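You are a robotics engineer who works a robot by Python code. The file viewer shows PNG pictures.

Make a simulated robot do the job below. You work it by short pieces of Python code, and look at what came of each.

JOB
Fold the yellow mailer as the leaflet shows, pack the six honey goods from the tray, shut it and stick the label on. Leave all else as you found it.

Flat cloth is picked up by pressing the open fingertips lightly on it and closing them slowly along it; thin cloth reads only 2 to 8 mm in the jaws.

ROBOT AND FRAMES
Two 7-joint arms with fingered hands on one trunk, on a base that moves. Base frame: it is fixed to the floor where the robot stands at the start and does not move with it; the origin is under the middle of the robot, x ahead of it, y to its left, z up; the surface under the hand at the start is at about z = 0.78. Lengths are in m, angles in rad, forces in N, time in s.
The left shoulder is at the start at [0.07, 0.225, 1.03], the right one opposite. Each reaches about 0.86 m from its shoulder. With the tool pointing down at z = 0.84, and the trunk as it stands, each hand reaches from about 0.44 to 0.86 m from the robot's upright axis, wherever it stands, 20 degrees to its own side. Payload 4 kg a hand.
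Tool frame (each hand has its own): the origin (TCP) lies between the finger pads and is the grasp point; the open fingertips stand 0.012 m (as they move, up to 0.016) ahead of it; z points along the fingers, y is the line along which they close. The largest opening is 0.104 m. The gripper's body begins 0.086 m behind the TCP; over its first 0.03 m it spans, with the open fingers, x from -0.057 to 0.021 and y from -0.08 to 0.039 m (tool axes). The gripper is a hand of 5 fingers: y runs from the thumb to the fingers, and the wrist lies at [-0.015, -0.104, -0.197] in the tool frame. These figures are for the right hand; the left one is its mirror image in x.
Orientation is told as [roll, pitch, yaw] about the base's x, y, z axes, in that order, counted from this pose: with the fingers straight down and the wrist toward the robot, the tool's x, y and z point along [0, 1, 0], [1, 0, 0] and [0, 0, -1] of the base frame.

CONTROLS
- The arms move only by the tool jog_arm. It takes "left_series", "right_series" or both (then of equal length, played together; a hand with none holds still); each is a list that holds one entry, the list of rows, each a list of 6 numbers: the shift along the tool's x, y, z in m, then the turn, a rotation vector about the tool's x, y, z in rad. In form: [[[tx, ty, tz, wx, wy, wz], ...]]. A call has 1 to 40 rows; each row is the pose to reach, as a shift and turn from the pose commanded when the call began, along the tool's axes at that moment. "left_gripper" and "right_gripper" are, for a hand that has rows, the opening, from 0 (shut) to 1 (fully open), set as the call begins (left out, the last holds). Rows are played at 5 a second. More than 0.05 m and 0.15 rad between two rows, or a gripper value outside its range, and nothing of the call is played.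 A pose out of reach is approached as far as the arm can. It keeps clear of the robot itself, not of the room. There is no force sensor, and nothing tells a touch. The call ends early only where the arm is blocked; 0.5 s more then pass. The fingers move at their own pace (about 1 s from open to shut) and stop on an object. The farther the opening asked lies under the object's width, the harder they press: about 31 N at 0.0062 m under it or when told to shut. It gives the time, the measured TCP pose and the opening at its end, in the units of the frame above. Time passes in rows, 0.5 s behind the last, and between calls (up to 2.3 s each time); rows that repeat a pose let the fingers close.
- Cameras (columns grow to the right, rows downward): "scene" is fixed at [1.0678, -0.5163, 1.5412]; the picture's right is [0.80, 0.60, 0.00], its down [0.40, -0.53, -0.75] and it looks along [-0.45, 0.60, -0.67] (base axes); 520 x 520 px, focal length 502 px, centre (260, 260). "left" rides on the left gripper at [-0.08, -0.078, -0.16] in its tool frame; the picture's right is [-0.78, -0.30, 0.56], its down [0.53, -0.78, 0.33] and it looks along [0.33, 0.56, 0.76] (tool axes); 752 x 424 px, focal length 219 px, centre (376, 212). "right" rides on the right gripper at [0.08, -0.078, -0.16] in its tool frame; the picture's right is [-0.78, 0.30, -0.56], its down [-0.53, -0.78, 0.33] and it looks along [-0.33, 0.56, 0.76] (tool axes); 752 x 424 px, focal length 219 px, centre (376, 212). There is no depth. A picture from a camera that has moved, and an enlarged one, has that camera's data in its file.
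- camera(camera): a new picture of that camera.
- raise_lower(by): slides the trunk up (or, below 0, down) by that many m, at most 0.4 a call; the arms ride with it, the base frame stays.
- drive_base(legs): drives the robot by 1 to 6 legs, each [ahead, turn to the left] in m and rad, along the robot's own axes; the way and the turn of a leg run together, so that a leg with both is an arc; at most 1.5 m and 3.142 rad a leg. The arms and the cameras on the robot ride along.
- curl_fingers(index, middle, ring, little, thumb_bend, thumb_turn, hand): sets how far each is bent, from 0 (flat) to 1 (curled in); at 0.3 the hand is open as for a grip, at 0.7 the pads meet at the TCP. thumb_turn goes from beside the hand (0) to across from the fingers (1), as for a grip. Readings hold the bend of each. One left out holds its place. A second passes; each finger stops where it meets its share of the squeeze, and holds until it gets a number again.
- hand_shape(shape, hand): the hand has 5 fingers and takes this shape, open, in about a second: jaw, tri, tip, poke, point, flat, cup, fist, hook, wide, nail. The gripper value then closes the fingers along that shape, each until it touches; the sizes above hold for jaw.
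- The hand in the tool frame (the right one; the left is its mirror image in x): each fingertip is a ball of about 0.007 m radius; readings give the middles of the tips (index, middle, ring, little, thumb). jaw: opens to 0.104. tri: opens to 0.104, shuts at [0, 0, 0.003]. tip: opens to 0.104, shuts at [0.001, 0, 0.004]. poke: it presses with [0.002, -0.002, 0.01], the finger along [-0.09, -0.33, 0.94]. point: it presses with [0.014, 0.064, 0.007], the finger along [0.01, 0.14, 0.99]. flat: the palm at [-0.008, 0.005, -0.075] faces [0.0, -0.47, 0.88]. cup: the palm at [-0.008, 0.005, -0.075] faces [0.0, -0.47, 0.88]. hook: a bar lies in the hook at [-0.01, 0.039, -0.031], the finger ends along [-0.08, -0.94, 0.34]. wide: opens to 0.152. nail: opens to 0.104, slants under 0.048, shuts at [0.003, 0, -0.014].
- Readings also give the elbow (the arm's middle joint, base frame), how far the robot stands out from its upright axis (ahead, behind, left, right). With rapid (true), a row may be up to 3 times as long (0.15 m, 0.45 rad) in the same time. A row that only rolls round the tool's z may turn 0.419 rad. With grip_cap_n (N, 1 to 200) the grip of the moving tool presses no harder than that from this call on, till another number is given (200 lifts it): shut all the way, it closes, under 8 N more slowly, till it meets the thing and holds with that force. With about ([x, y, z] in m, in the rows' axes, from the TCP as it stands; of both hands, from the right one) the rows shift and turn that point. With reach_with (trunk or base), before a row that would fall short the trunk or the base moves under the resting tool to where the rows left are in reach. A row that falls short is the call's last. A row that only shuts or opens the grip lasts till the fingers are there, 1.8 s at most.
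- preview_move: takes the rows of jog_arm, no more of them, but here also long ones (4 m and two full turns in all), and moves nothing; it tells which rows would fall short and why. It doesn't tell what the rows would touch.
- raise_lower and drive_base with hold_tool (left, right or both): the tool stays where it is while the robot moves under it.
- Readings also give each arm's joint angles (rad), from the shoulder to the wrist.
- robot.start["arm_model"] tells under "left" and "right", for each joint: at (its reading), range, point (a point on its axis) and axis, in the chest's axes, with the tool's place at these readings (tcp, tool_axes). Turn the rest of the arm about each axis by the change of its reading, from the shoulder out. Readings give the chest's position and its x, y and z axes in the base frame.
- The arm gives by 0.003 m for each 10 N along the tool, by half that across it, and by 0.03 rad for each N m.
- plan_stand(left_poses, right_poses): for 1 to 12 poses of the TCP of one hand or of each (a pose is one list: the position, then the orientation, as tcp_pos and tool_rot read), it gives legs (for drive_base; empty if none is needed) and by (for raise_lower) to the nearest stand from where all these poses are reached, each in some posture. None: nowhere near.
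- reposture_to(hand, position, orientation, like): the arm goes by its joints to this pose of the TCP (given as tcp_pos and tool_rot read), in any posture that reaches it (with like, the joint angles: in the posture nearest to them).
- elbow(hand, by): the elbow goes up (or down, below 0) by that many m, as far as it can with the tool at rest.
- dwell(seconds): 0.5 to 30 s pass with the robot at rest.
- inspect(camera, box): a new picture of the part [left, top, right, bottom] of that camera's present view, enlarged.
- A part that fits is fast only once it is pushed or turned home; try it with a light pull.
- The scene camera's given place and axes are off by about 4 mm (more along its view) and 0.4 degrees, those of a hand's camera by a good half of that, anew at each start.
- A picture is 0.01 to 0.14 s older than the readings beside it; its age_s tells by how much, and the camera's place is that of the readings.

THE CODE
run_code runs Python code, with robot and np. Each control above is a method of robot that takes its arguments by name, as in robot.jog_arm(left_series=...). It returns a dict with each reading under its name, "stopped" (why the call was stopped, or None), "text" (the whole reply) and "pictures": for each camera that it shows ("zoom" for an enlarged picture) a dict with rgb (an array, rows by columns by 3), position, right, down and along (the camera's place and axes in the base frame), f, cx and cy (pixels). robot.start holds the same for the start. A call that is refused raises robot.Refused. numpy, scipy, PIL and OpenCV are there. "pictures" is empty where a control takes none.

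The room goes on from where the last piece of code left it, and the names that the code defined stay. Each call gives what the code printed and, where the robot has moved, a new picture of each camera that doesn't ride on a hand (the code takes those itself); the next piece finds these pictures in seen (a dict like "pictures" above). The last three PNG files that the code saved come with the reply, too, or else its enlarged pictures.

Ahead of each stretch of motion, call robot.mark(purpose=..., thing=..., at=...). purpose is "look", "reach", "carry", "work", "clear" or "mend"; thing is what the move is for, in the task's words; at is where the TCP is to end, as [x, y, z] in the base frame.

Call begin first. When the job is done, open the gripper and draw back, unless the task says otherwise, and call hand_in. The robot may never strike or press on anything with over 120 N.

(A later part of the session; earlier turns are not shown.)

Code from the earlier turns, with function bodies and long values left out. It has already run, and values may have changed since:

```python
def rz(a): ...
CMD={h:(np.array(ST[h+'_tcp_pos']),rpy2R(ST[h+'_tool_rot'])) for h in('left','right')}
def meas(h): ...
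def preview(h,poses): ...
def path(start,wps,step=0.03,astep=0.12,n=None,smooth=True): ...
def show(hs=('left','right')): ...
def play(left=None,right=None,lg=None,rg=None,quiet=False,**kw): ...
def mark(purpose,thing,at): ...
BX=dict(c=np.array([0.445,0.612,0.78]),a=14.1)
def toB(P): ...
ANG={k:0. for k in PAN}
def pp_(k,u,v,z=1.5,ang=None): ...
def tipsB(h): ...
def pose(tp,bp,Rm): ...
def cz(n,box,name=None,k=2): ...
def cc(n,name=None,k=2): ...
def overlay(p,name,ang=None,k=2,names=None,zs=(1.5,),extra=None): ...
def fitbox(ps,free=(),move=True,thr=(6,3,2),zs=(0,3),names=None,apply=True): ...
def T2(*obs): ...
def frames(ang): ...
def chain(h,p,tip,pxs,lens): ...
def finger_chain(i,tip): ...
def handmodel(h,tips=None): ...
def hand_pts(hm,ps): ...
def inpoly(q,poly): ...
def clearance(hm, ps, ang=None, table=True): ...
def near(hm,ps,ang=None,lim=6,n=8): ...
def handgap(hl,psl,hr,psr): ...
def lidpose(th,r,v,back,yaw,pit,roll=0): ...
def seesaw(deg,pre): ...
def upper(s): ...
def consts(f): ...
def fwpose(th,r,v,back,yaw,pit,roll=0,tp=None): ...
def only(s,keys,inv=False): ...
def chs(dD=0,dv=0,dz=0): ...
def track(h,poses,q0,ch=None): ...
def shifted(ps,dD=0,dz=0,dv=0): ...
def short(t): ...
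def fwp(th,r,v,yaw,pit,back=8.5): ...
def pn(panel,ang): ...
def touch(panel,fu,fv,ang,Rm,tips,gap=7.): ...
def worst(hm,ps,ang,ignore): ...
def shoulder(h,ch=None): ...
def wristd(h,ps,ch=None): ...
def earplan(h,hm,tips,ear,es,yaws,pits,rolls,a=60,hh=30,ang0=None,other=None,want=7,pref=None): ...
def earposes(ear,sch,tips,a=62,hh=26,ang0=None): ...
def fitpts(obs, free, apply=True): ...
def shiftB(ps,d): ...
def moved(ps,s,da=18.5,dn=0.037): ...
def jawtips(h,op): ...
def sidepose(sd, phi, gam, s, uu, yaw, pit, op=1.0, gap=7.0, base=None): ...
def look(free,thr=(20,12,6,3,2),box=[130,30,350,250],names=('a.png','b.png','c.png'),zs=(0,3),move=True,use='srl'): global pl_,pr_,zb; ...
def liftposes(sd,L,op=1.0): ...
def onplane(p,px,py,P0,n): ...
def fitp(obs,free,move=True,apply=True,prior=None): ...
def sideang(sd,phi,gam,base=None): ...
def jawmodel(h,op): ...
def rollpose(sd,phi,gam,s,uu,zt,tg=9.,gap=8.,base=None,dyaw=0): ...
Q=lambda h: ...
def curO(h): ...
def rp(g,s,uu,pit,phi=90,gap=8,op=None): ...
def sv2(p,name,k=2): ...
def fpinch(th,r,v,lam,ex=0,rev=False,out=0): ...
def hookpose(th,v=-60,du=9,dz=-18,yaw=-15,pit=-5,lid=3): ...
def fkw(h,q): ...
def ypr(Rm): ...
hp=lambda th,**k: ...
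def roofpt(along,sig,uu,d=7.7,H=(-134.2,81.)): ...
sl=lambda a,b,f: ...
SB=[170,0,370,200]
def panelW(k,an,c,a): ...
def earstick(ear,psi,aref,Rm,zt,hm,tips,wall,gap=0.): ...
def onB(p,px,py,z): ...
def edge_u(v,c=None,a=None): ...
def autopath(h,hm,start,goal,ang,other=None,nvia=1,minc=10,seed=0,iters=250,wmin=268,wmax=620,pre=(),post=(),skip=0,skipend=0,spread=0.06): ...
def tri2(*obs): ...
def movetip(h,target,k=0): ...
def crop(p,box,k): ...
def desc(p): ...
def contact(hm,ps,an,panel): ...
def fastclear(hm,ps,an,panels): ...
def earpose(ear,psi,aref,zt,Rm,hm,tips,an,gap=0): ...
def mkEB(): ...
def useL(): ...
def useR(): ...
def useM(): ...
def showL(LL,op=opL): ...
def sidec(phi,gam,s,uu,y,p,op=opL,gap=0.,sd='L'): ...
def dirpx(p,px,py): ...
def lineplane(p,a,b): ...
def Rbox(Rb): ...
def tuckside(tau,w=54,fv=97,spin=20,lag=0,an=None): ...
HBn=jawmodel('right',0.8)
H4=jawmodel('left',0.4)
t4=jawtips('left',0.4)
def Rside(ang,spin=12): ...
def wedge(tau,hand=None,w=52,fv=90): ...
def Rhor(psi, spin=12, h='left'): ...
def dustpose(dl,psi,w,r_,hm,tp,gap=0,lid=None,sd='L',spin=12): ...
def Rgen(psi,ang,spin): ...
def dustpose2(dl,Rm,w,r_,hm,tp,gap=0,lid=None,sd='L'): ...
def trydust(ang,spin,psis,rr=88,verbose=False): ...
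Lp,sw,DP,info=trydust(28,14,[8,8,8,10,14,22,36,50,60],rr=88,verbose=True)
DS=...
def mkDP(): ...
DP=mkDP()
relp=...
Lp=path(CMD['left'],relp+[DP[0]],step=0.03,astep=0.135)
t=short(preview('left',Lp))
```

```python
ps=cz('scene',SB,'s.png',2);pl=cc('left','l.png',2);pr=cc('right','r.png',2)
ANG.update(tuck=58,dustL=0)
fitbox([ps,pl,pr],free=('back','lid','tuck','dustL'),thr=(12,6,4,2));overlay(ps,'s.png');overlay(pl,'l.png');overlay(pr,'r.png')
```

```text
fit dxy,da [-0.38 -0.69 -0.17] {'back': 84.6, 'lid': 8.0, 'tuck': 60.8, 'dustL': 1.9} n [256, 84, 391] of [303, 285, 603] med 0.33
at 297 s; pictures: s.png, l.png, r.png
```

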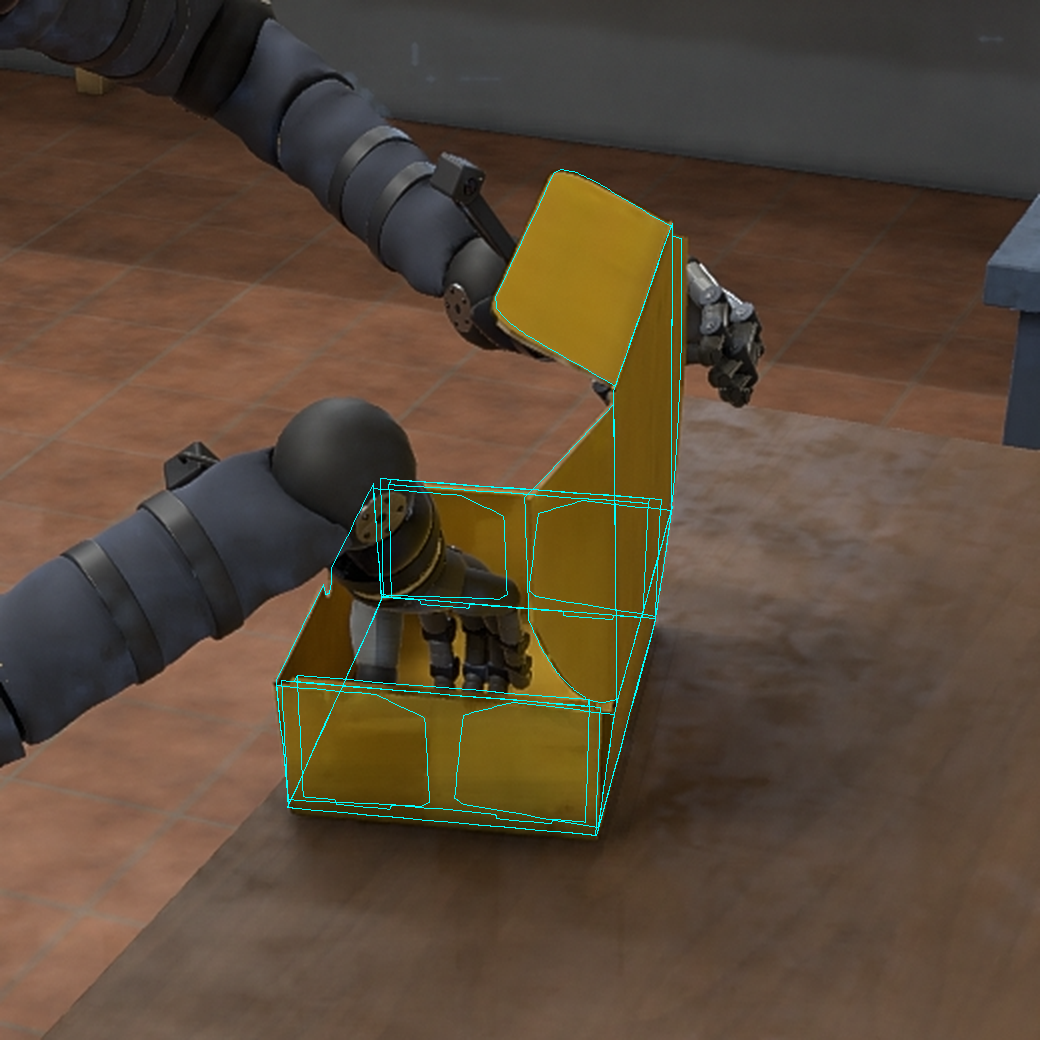

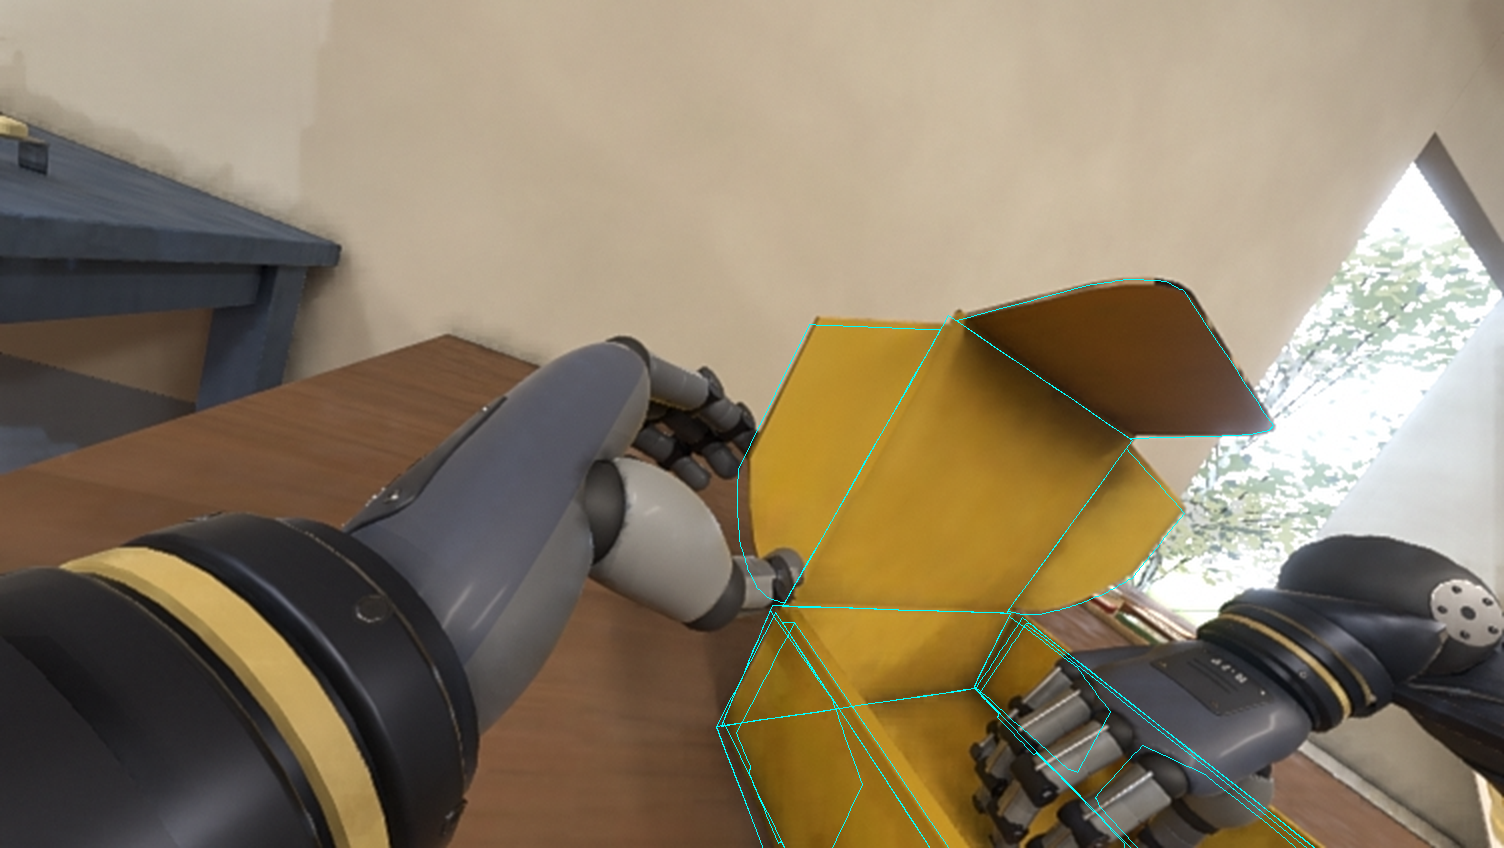

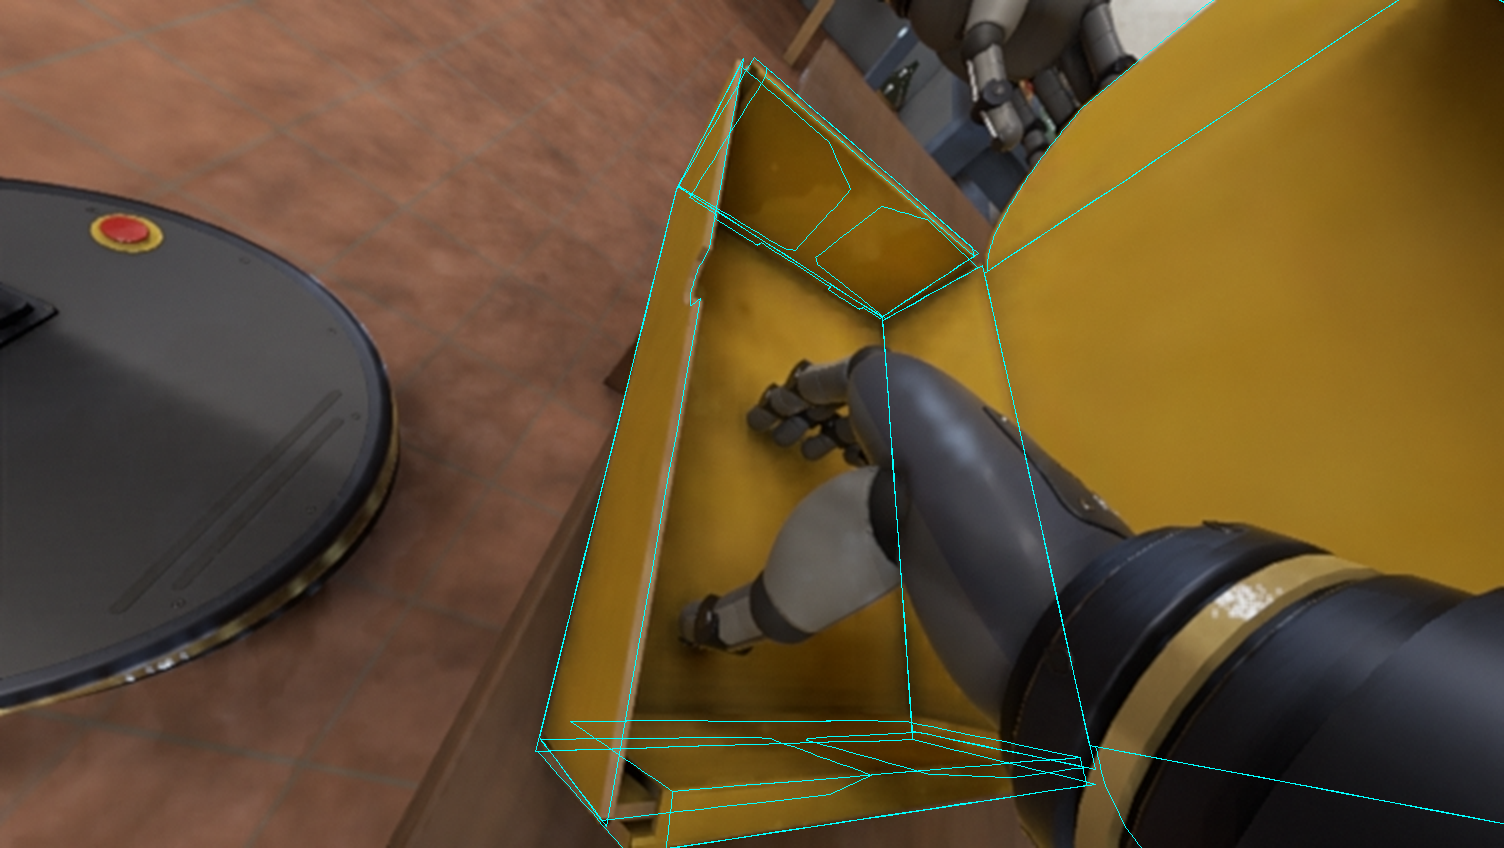

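```python
BXm=dict(c=BX['c'].copy(),a=BX['a']);ANG.update(back=85.5,dustL=0)
DP=mkDP()
sw=path(CMD['left'],DP[1:5],step=0.013,astep=0.09)
mark('work','yellow mailer: fold the left dust flap in',DP[-1][0])
r=play(left=sw);print(tipsB('left').round(1))
```

```text
left tcp [0.1688 0.7681 0.9234] rpy [-76.  -27.6  41.4] err mm [ 0.1  3.  -1.4] deg [-0.3  0.3  0.6] gap 0.0419 q [-0.29  0.88 -0.17  2.14  1.48  0.16  0.31]
[[ 44.9 146.4 160.9]
 [ 47.8 153.3 145.5]
 [ 54.7 162.8 133.1]
 [ 56.2 179.3 123.6]
 [ -5.  137.7 129. ]]
at 299 s; pictures: scene
```

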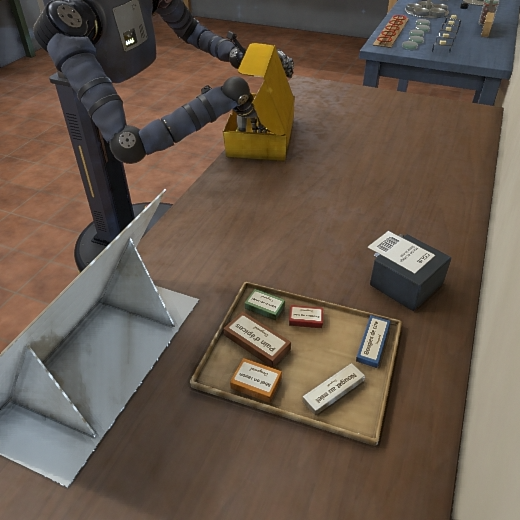

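```python
ps=cz('scene',SB,'s.png',2);pl=cc('left','l.png',2);pr=cc('right','r.png',2)
ANG.update(dustL=70,lid=9)
fitbox([ps,pl,pr],free=('back','lid','tuck','dustL'),thr=(12,6,4,2));overlay(ps,'s.png');overlay(pl,'l.png');overlay(pr,'r.png')
```

```text
fit dxy,da [-4.43  0.31  2.1 ] {'back': 89.6, 'lid': 2.2, 'tuck': 47.3, 'dustL': 63.3} n [147, 60, 369] of [261, 348, 589] med 0.3
at 299 s; pictures: s.png, l.png, r.png
```

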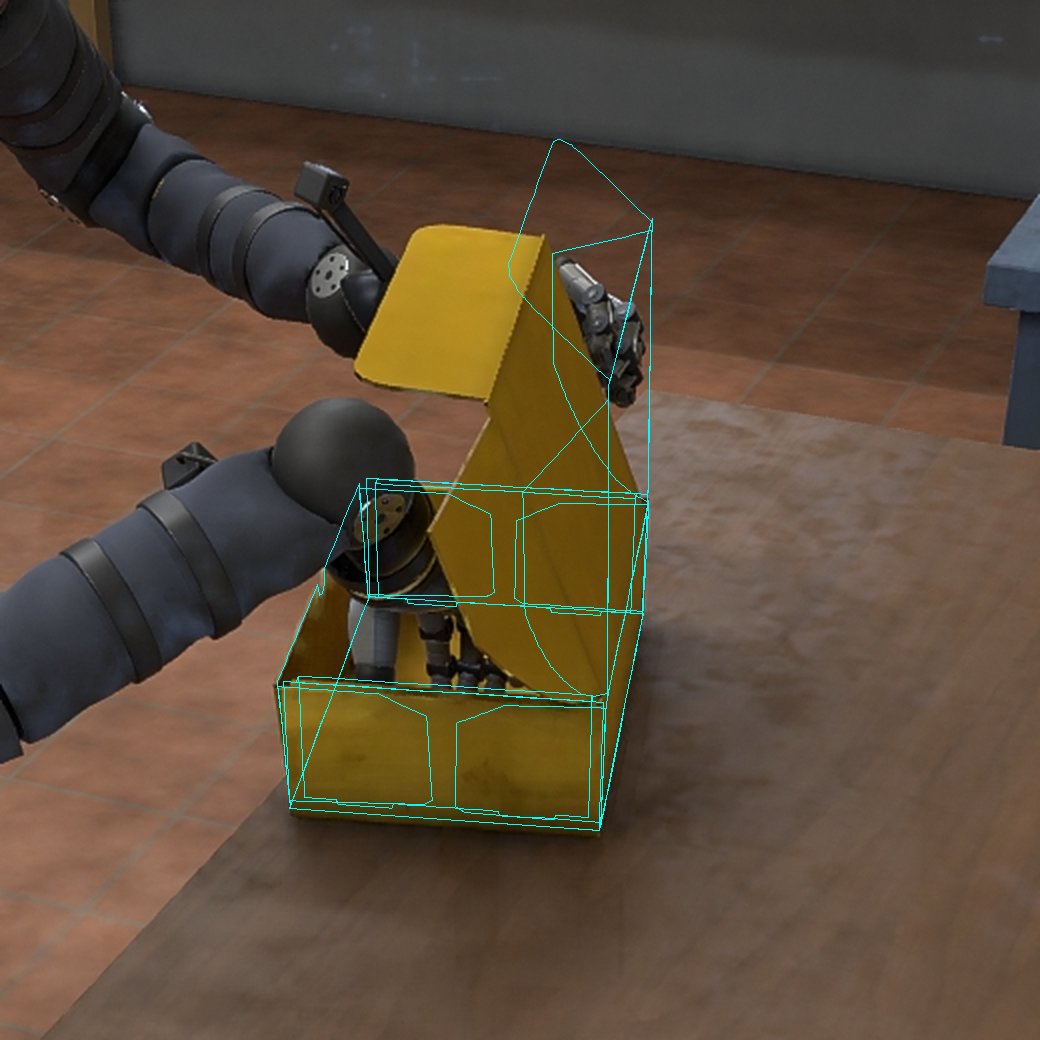

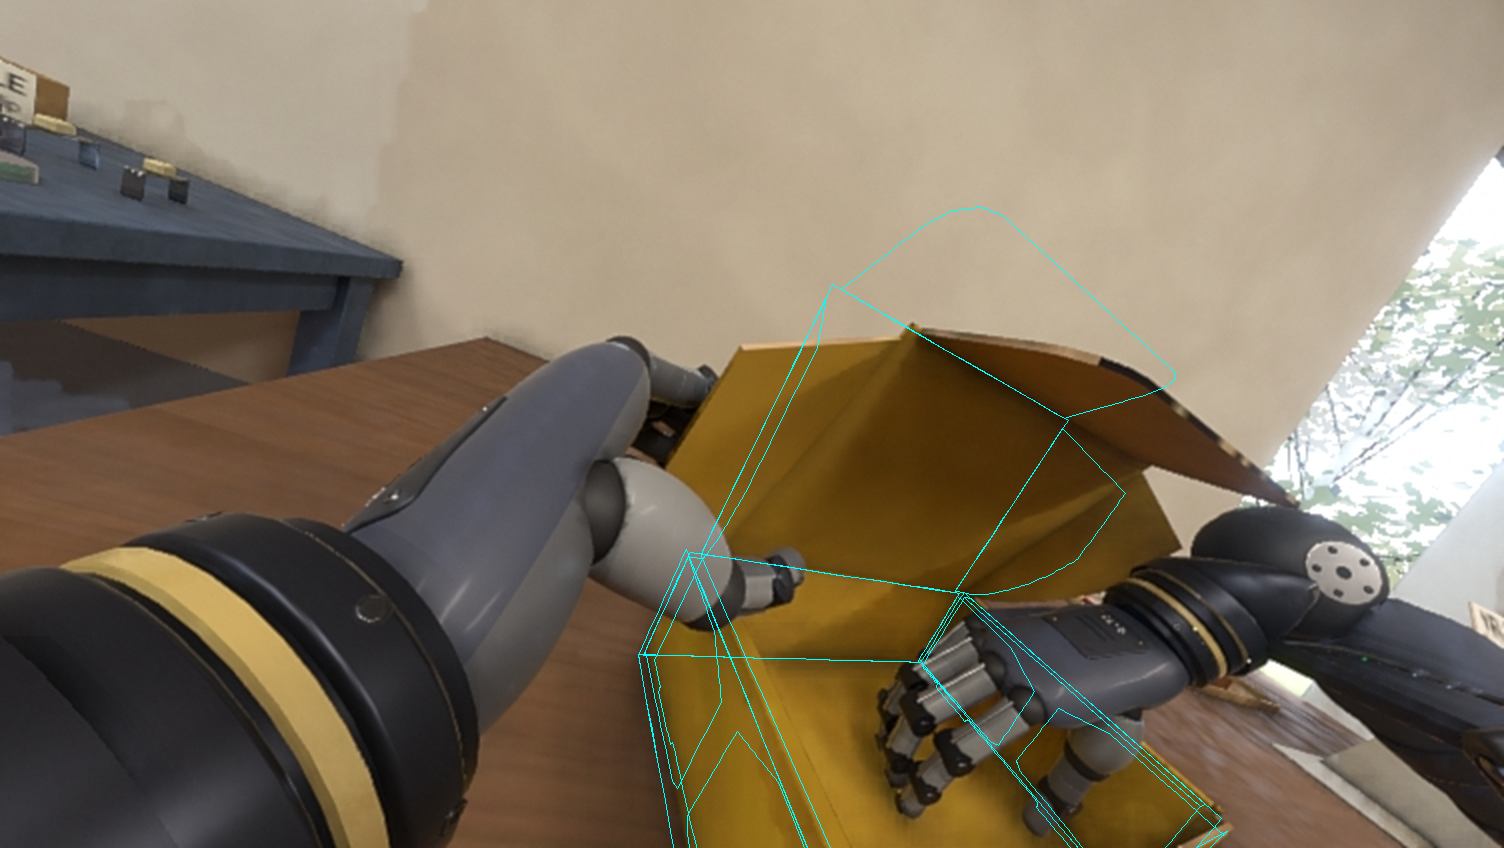

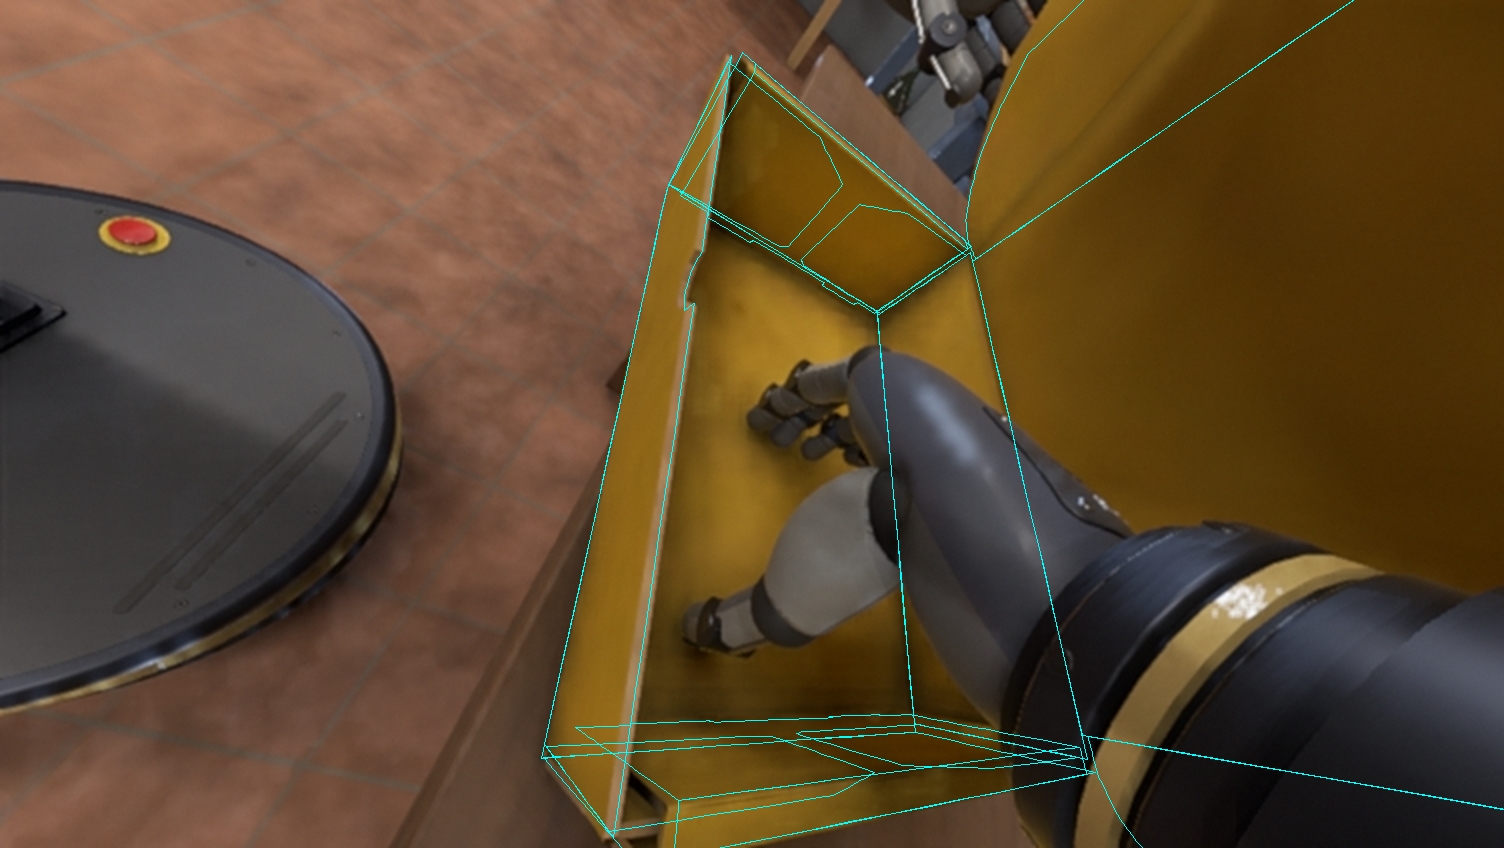

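```python
ANG.update(dustL=30,lid=22,tuck=61,back=89.5)
fitbox([ps,pl,pr],free=('back','lid','tuck','dustL'),thr=(12,6,4,2));overlay(ps,'s.png');overlay(pl,'l.png')
Hn=handmodel('left');print(near(Hn,meas('left'),lim=12,n=10));c=contact(Hn,meas('left'),ANG,'dustL');print(c[0],c[1],'w',c[2][1]-123.4,'r',c[2][0]-163.8)
print(near(HBn,meas('right'),lim=25,n=12));show()
```

```text
fit dxy,da [ 0.04 -0.19 -0.13] {'back': 89.8, 'lid': 22.8, 'tuck': 59.8, 'dustL': 17.6} n [246, 85, 381] of [261, 348, 589] med 0.28
middleD-dustL:-3o indexD-dustL:-3o indexM-dustL:1o ringD-dustL:1o indexP-dustL:3o littleD-dustL:5o middleM-dustL:9o indexD-lid:11o
middleD -3.3597314419869972 w 25.589956327741135 r 74.85636248014256
middleD-base:1i thumbD-base:1i indexD-base:1i middleD-table:3i thumbD-table:3i indexD-table:4i ringD-base:5i wrist-tuck:6i ringD-table:7i wrist-dustR:10i middleM-base:16i indexM-base:18i
left tcp [0.1688 0.7681 0.9234] rpy [-76.  -27.6  41.4] err mm [ 0.1  3.  -1.4] deg [-0.3  0.3  0.6] gap 0.0419 q [-0.29  0.88 -0.17  2.14  1.48  0.16  0.31]
right tcp [0.2111 0.5711 0.794 ] rpy [ -0.3  -0.8 102. ] err mm [-3.1  0.1  6.3] deg [ 0.8 -0.1  0.3] gap 0.0805 q [ 0.74  0.36 -0.87  1.67 -1.96  1.33  2.53]
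at 299 s; pictures: s.png, l.png
```

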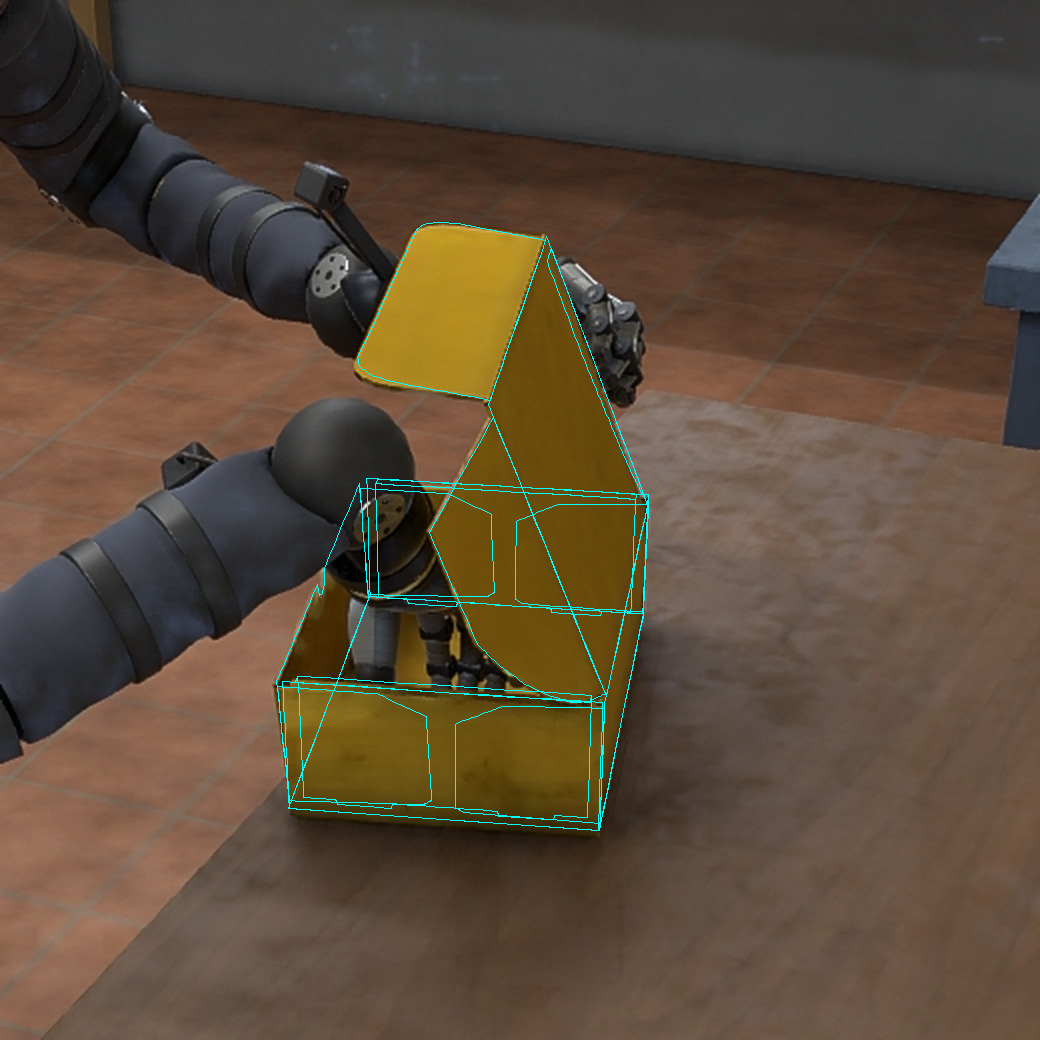

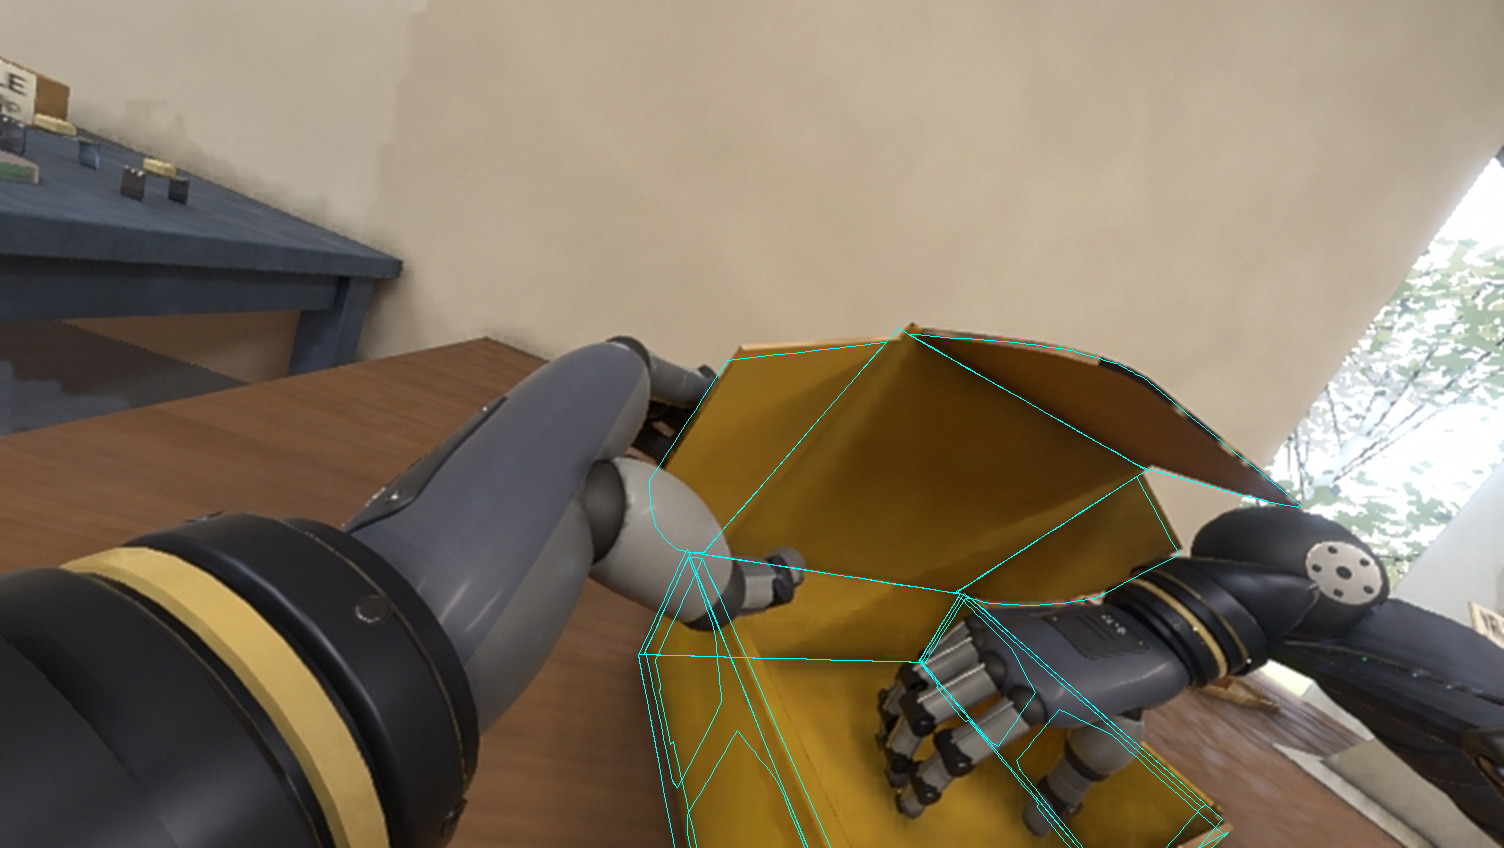

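```python
BXm=dict(c=BX['c'].copy(),a=BX['a'])
ANGnow=dict(ANG)
from scipy.optimize import minimize
def dwedge(dl,psi,op,rr=100,roll=5,spin=10,lid=3.5,back=87,wT=None):
    an=dict(ANG,dustL=dl,lid=lid,back=back);hm=jawmodel('left',op);tp=jawtips('left',op);Rm=Rgen(psi,roll,spin)
    fing=np.array([not(nm.startswith('th') or nm in('palm','wrist')) for nm in hm[0]]);th=np.array([nm.startswith('thumb') for nm in hm[0]])
    n=pn('dustL',an);e=pp_('dustL',260,150,0,an)-pp_('dustL',260,149,0,an)
    p=pose(tp[1],pp_('dustL',163.8+rr-11,123.4+55,-9,an),Rm)
    for it in range(10):
        g=fastclear(hm,p,an,['dustL'])['dustL'];X=hand_pts(hm,p)
        p=shiftB(p,-n*(g[fing].min())*0.9)
    f=fastclear(hm,p,an,['dustL','lid','tuck','stripL'])
    Rr_,t_=frames(an)['dustL'];X=hand_pts(hm,p);q=(X-t_)@Rr_
    i=np.where(fing)[0][f['dustL'][fing].argmin()];j=np.where(th)[0][f['dustL'][th].argmin()]
    return p,an,dict(F=(hm[0][i],round(q[i,1]-123.4),round(q[i,2])),T=(hm[0][j],round(q[j,1]-123.4),round(q[j,2]),round(f['dustL'][j],1)),lid=round(f['lid'].min()),tuck=round(f['tuck'].min()),B=handgap(hm,p,HBn,meas('right'))[0],wd=round(wristd('left',p)))
for op in (0.12,0.22,0.32):
    for d in (45,55,65):
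        print(op,d,dwedge(20,20+d,op)[2])
q=Q('left')
for dl,psi in ((0,55),(20,75),(40,92),(55,100)):
    for spin in (10,30):
        p,an,inf=dwedge(dl,psi,0.22,spin=spin)
        tr=track('left',path(CMD['left'],[p],n=6),q)
        print(dl,psi,spin,toB(p[0]).round(),inf['wd'],inf['B'],tr[-1][0].round(2),round(tr[-1][1],4),toB(tr[-1][2]).round(),short(preview('left',[p]))[:60])
```

```text
0.12 45 {'F': ('indexM', 76, -5), 'T': ('thumbD', 35, 6, np.float64(-4.0)), 'lid': 26, 'tuck': 73, 'B': 161, 'wd': 302}
0.12 55 {'F': ('indexM', 74, -6), 'T': ('thumbD', 32, -3, np.float64(-4.9)), 'lid': 23, 'tuck': 70, 'B': 131, 'wd': 327}
0.12 65 {'F': ('indexM', 77, -4), 'T': ('thumbD', 28, -2, np.float64(-5.8)), 'lid': 18, 'tuck': 59, 'B': 97, 'wd': 359}
0.22 45 {'F': ('indexM', 76, -5), 'T': ('thumbD', 28, 14, np.float64(3.8)), 'lid': 21, 'tuck': 71, 'B': 158, 'wd': 302}
0.22 55 {'F': ('indexM', 74, -6), 'T': ('thumbD', 23, 4, np.float64(-6.6)), 'lid': 14, 'tuck': 68, 'B': 127, 'wd': 328}
0.22 65 {'F': ('indexM', 77, -3), 'T': ('thumbD', 20, 2, np.float64(-9.3)), 'lid': 10, 'tuck': 60, 'B': 94, 'wd': 361}
0.32 45 {'F': ('indexM', 76, -5), 'T': ('thumbD', 20, 21, np.float64(10.8)), 'lid': 19, 'tuck': 70, 'B': 154, 'wd': 303}
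0.32 55 {'F': ('indexM', 74, -6), 'T': ('thumbD', 15, 9, np.float64(-1.0)), 'lid': 8, 'tuck': 67, 'B': 124, 'wd': 330}
0.32 65 {'F': ('indexM', 77, -4), 'T': ('thumbD', 11, 5, np.float64(-6.4)), 'lid': 2, 'tuck': 60, 'B': 90, 'wd': 364}
0 55 10 [ 98. 164. 176.] 309 179 [ 0.04  0.52 -0.36  2.26  2.52  1.08 -0.76] 0.0001 [-306.  409.   63.] every row is in reach
0 55 30 [100. 161. 176.] 296 182 [ 0.15  0.14 -0.16  2.31  2.71  1.36 -1.52] 0.0001 [-296.  287.   31.] every row is in reach
20 75 10 [ 84. 164. 176.] 328 127 [ 0.05  0.13 -0.4   2.19  2.07  1.27 -0.85] 0.0001 [-332.  289.   25.] every row is in reach
20 75 30 [ 86. 162. 176.] 322 149 [ 0.2  -0.03 -0.32  2.22  2.21  1.54 -1.35] 0.0001 [-295.  226.   33.] every row is in reach
40 92 10 [ 68. 158. 176.] 370 81 [ 0.13 -0.04 -0.48  2.04  1.75  1.52 -0.78] 0.0 [-320.  228.   28.] every row is in reach
40 92 30 [ 72. 157. 176.] 365 97 [ 0.27 -0.16 -0.4   2.06  1.87  1.72 -1.2 ] 0.0001 [-287.  179.   44.] every row is in reach
55 100 10 [ 56. 148. 176.] 395 45 [ 0.17 -0.12 -0.52  1.94  1.61  1.64 -0.75] 0.0001 [-315.  197.   33.] every row is in reach
55 100 30 [ 60. 149. 176.] 390 72 [ 0.31 -0.23 -0.43  1.96  1.73  1.81 -1.13] 0.0001 [-284.  155.   53.] every row is in reach
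at 299 s; pictures: scene
```

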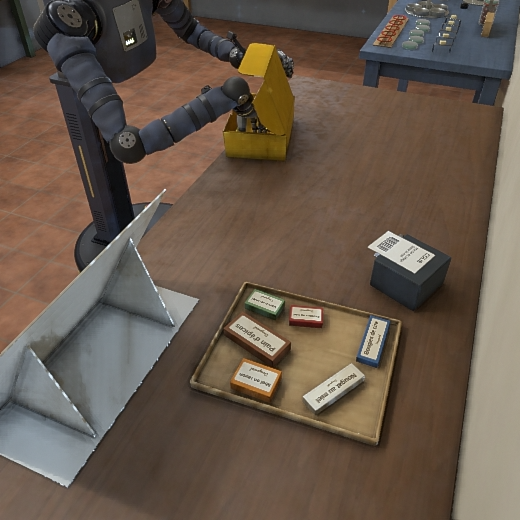

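```python
BX['c']=BXm['c']+rz(BXm['a'])@np.array([0,-0.0035,0]);BXl=dict(c=BX['c'].copy(),a=BX['a'])
ANG.update(tuck=60,dustR=32)
fing4=np.array([not(nm.startswith('th') or nm in('palm','wrist')) for nm in H4[0]]);th4=np.array([nm.startswith('th') for nm in H4[0]])
def dw(dl,psi,w,lid=3,back=87,rr=100,roll=4,spin=10):
    an=dict(ANG,dustL=dl,lid=lid,back=back);Rm=Rgen(psi,roll,spin);n=pn('dustL',an)
    p=pose(t4[1],pp_('dustL',163.8+rr-11,123.4+w,-30,an),Rm)
    for it in range(14):
        g=fastclear(H4,p,an,['dustL'])['dustL'];p=shiftB(p,-n*(g[fing4].min())*0.9)
    f=fastclear(H4,p,an,['dustL','lid','tuck','stripL'])
    Rr_,t_=frames(an)['dustL'];q=(hand_pts(H4,p)-t_)@Rr_
    i=np.where(fing4)[0][f['dustL'][fing4].argmin()];j=np.where(th4)[0][f['dustL'][th4].argmin()]
    return p,dict(F=(H4[0][i],round(q[i,1]-123.4),round(q[i,2])),T=(H4[0][j],round(q[j,1]-123.4),round(q[j,2]),round(f['dustL'][j])),lid=round(f['lid'].min()),tuck=round(f['tuck'].min()),wall=round(f['stripL'].min()),B=handgap(H4,p,HBn,meas('right')),wd=round(wristd('left',p)))
WS=[(10,34,44,14,89),(3,56,58,5,87.5),(12,72,59,3,87),(28,88,59,3,87),(45,102,59,3,87),(70,98,56,5,87),(100,86,54,5,86),(125,75,53,4,86),(150,66,53,2,85),(170,60,54,1,85)]
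WPs=[]
for w_ in WS:
    p,inf=dw(*w_);WPs.append(p);print(w_,toB(p[0]).round(),inf)
L1=path(CMD['left'],WPs[:5],step=0.014,astep=0.1);L2=path(WPs[4],WPs[5:],step=0.014,astep=0.1)
print(len(L1),len(L2),short(preview('left',(L1+L2)[:40])))
for t in track('left',(L1+L2)[::3],Q('left')): print('   ',t[0].round(2),round(t[1],4),toB(t[2]).round())
```

```text
(10, 34, 44, 14, 89) [ 56. 156. 177.] {'F': ('littleD', 68, -6), 'T': ('thumbD', 20, 31, 20), 'lid': 27, 'tuck': 64, 'wall': 74, 'B': (158, 'thumbD', 'middleP'), 'wd': 285}
(3, 56, 58, 5, 87.5) [ 82. 160. 176.] {'F': ('indexM', 77, -3), 'T': ('thumbD', 12, 20, 9), 'lid': 13, 'tuck': 67, 'wall': 76, 'B': (164, 'thumbP', 'middleP'), 'wd': 298}
(12, 72, 59, 3, 87) [ 88. 159. 176.] {'F': ('indexM', 76, -4), 'T': ('thumbD', 9, 10, 0), 'lid': 4, 'tuck': 65, 'wall': 63, 'B': (128, 'wrist', 'palm'), 'wd': 328}
(28, 88, 59, 3, 87) [ 79. 156. 176.] {'F': ('indexM', 76, -4), 'T': ('thumbD', 9, 10, 0), 'lid': 4, 'tuck': 65, 'wall': 60, 'B': (86, 'wrist', 'palm'), 'wd': 366}
(45, 102, 59, 3, 87) [ 67. 149. 176.] {'F': ('indexM', 77, -3), 'T': ('thumbD', 11, 15, 4), 'lid': 8, 'tuck': 61, 'wall': 54, 'B': (41, 'wrist', 'camera'), 'wd': 410}
(70, 98, 56, 5, 87) [ 42. 123. 174.] {'F': ('ringD', 64, -7), 'T': ('thumbD', 29, 42, 31), 'lid': 32, 'tuck': 75, 'wall': 50, 'B': (24, 'wrist', 'camera'), 'wd': 398}
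(100, 86, 54, 5, 86) [ 33.  96. 175.] {'F': ('indexD', 52, -7), 'T': ('thumbD', 68, 47, 36), 'lid': 44, 'tuck': 73, 'wall': 49, 'B': (44, 'wrist', 'camera'), 'wd': 370}
(125, 75, 53, 4, 86) [ 34.  75. 176.] {'F': ('indexD', 53, -7), 'T': ('thumbD', 97, 27, 30), 'lid': 40, 'tuck': 70, 'wall': 51, 'B': (66, 'wrist', 'camera'), 'wd': 349}
(150, 66, 53, 2, 85) [ 51.  57. 177.] {'F': ('indexD', 54, -7), 'T': ('thumbD', 110, -3, 33), 'lid': 26, 'tuck': 63, 'wall': 55, 'B': (76, 'thumbP', 'palm'), 'wd': 344}
(170, 60, 54, 1, 85) [ 67.  48. 177.] {'F': ('indexD', 56, -7), 'T': ('thumbD', 108, -27, 40), 'lid': 10, 'tuck': 56, 'wall': 55, 'B': (75, 'wrist', 'palm'), 'wd': 344}
18 10 every row is in reach
    [ 0.13  1.26 -0.79  2.18  1.86  0.63  0.22] 0.0001 [-270.  560.  241.]
    [ 0.48  1.3  -1.11  2.31  2.33  0.87  0.06] 0.0001 [-242.  556.  262.]
    [ 0.35  1.12 -0.89  2.35  2.59  1.11 -0.18] 0.0001 [-239.  532.  209.]
    [ 0.    0.4  -0.35  2.3   2.44  1.11 -0.84] 0.0001 [-326.  379.   45.]
    [ 0.07  0.13 -0.41  2.18  2.09  1.28 -0.85] 0.0 [-326.  289.   26.]
    [ 0.15 -0.03 -0.48  2.02  1.78  1.51 -0.77] 0.0 [-313.  230.   29.]
    [ 0.19 -0.14 -0.53  1.91  1.6   1.67 -0.73] 0.0001 [-311.  193.   36.]
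    [ 0.12 -0.11 -0.63  2.    1.64  1.61 -0.75] 0.0 [-331.  205.   30.]
    [ 0.08 -0.01 -0.68  2.12  1.84  1.44 -0.81] 0.0 [-336.  241.   24.]
    [ 0.14  0.1  -0.63  2.13  2.13  1.26 -0.85] 0.0 [-308.  273.   28.]
at 299 s; pictures: scene
```

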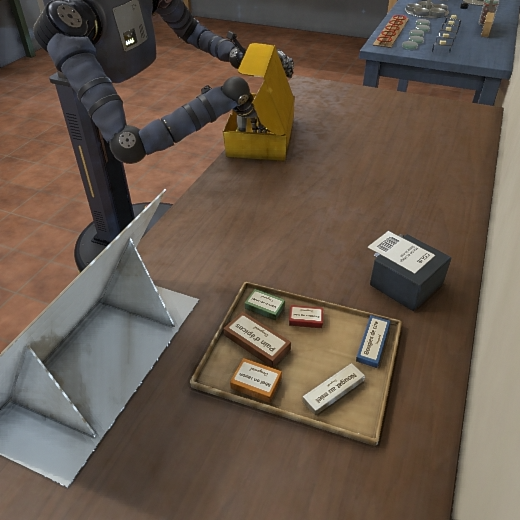

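```python
WS=[(10,34,46,14,89),(3,52,59,6,87.5),(10,67,61.5,2,87),(28,85,61.5,1,87),(45,100,61,1,87),(70,96,56,4,87),(100,85,54,5,86),(125,75,53,4,86),(150,66,53,2,85),(170,60,54,1,85)]
WPs=[]
for w_ in WS:
    p,inf=dw(*w_);WPs.append(p)
    if w_[0]<50: print(w_,toB(p[0]).round(),inf)
L1=path(CMD['left'],WPs[:3],step=0.014,astep=0.1)
t=short(preview('left',L1));print(t)
if t.startswith('every'):
    mark('mend','yellow mailer: left dust flap',WPs[2][0])
    r=play(left=L1,right=[shiftB(CMD['right'],(0,0,-3))]);print(tipsB('left').round(1))
```

```text
(10, 34, 46, 14, 89) [ 55. 158. 176.] {'F': ('littleD', 70, -4), 'T': ('thumbD', 22, 32, 22), 'lid': 29, 'tuck': 65, 'wall': 75, 'B': (159, 'thumbD', 'middleP'), 'wd': 284}
(3, 52, 59, 6, 87.5) [ 77. 162. 176.] {'F': ('ringD', 65, -7), 'T': ('thumbD', 16, 25, 15), 'lid': 20, 'tuck': 68, 'wall': 80, 'B': (166, 'thumbP', 'middleP'), 'wd': 291}
(10, 67, 61.5, 2, 87) [ 85. 161. 176.] {'F': ('indexM', 74, -6), 'T': ('thumbD', 14, 17, 7), 'lid': 12, 'tuck': 68, 'wall': 65, 'B': (146, 'wrist', 'indexP'), 'wd': 314}
(28, 85, 61.5, 1, 87) [ 75. 157. 176.] {'F': ('indexM', 74, -6), 'T': ('thumbD', 14, 17, 7), 'lid': 12, 'tuck': 67, 'wall': 61, 'B': (96, 'wrist', 'palm'), 'wd': 354}
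(45, 100, 61, 1, 87) [ 65. 149. 177.] {'F': ('indexM', 74, -6), 'T': ('thumbD', 14, 19, 9), 'lid': 14, 'tuck': 67, 'wall': 56, 'B': (45, 'wrist', 'camera'), 'wd': 402}
every row is in reach
left tcp [0.2115 0.8084 0.9538] rpy [-79.6  -3.9  96. ] err mm [-0.3  0.6 -2.2] deg [-0.1  0.3  0.3] gap 0.0423 q [ 0.21  0.54 -0.65  2.25  2.34  1.5  -0.6 ]
right tcp [0.2119 0.5712 0.7948] rpy [ -0.5  -0.5 102.2] err mm [-2.3  0.2 10.1] deg [ 0.6 -0.3  0.5] gap 0.0808 q [ 0.74  0.36 -0.87  1.67 -1.96  1.34  2.52]
[[100.2 185.7 180.3]
 [ 96.9 186.9 164. ]
 [ 92.2 192.5 148.6]
 [ 79.1 199.6 136.7]
 [ 75.9 133.9 171.1]]
at 302 s; pictures: scene
```

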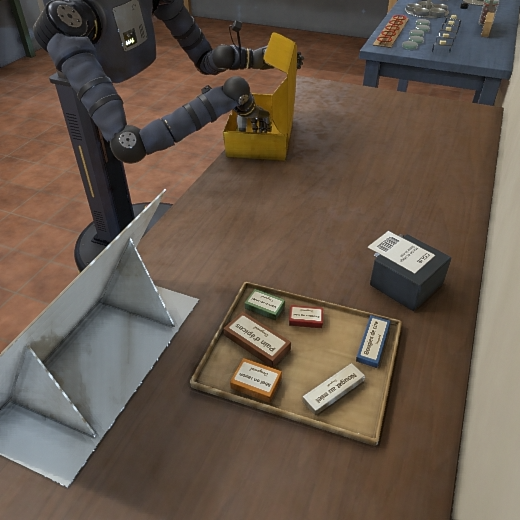

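```python
ps=cz('scene',SB,'s.png',2);pl=cc('left','l.png',2);pr=cc('right','r.png',2)
ANG.update(dustL=10,lid=4,back=87)
fitbox([ps,pl],free=('back','lid','tuck','dustL'),move=False,thr=(12,6,4,2));overlay(ps,'s.png');overlay(pl,'l.png');pz=cz('left',[300,160,440,330],'z1.png',2)
```

```text
fit dxy,da [0. 0. 0.] {'back': 87.6, 'lid': 5.1, 'tuck': 59.6, 'dustL': 2.9} n [240, 57] of [288, 277] med 0.39
at 302 s; pictures: s.png, l.png, z1.png
```

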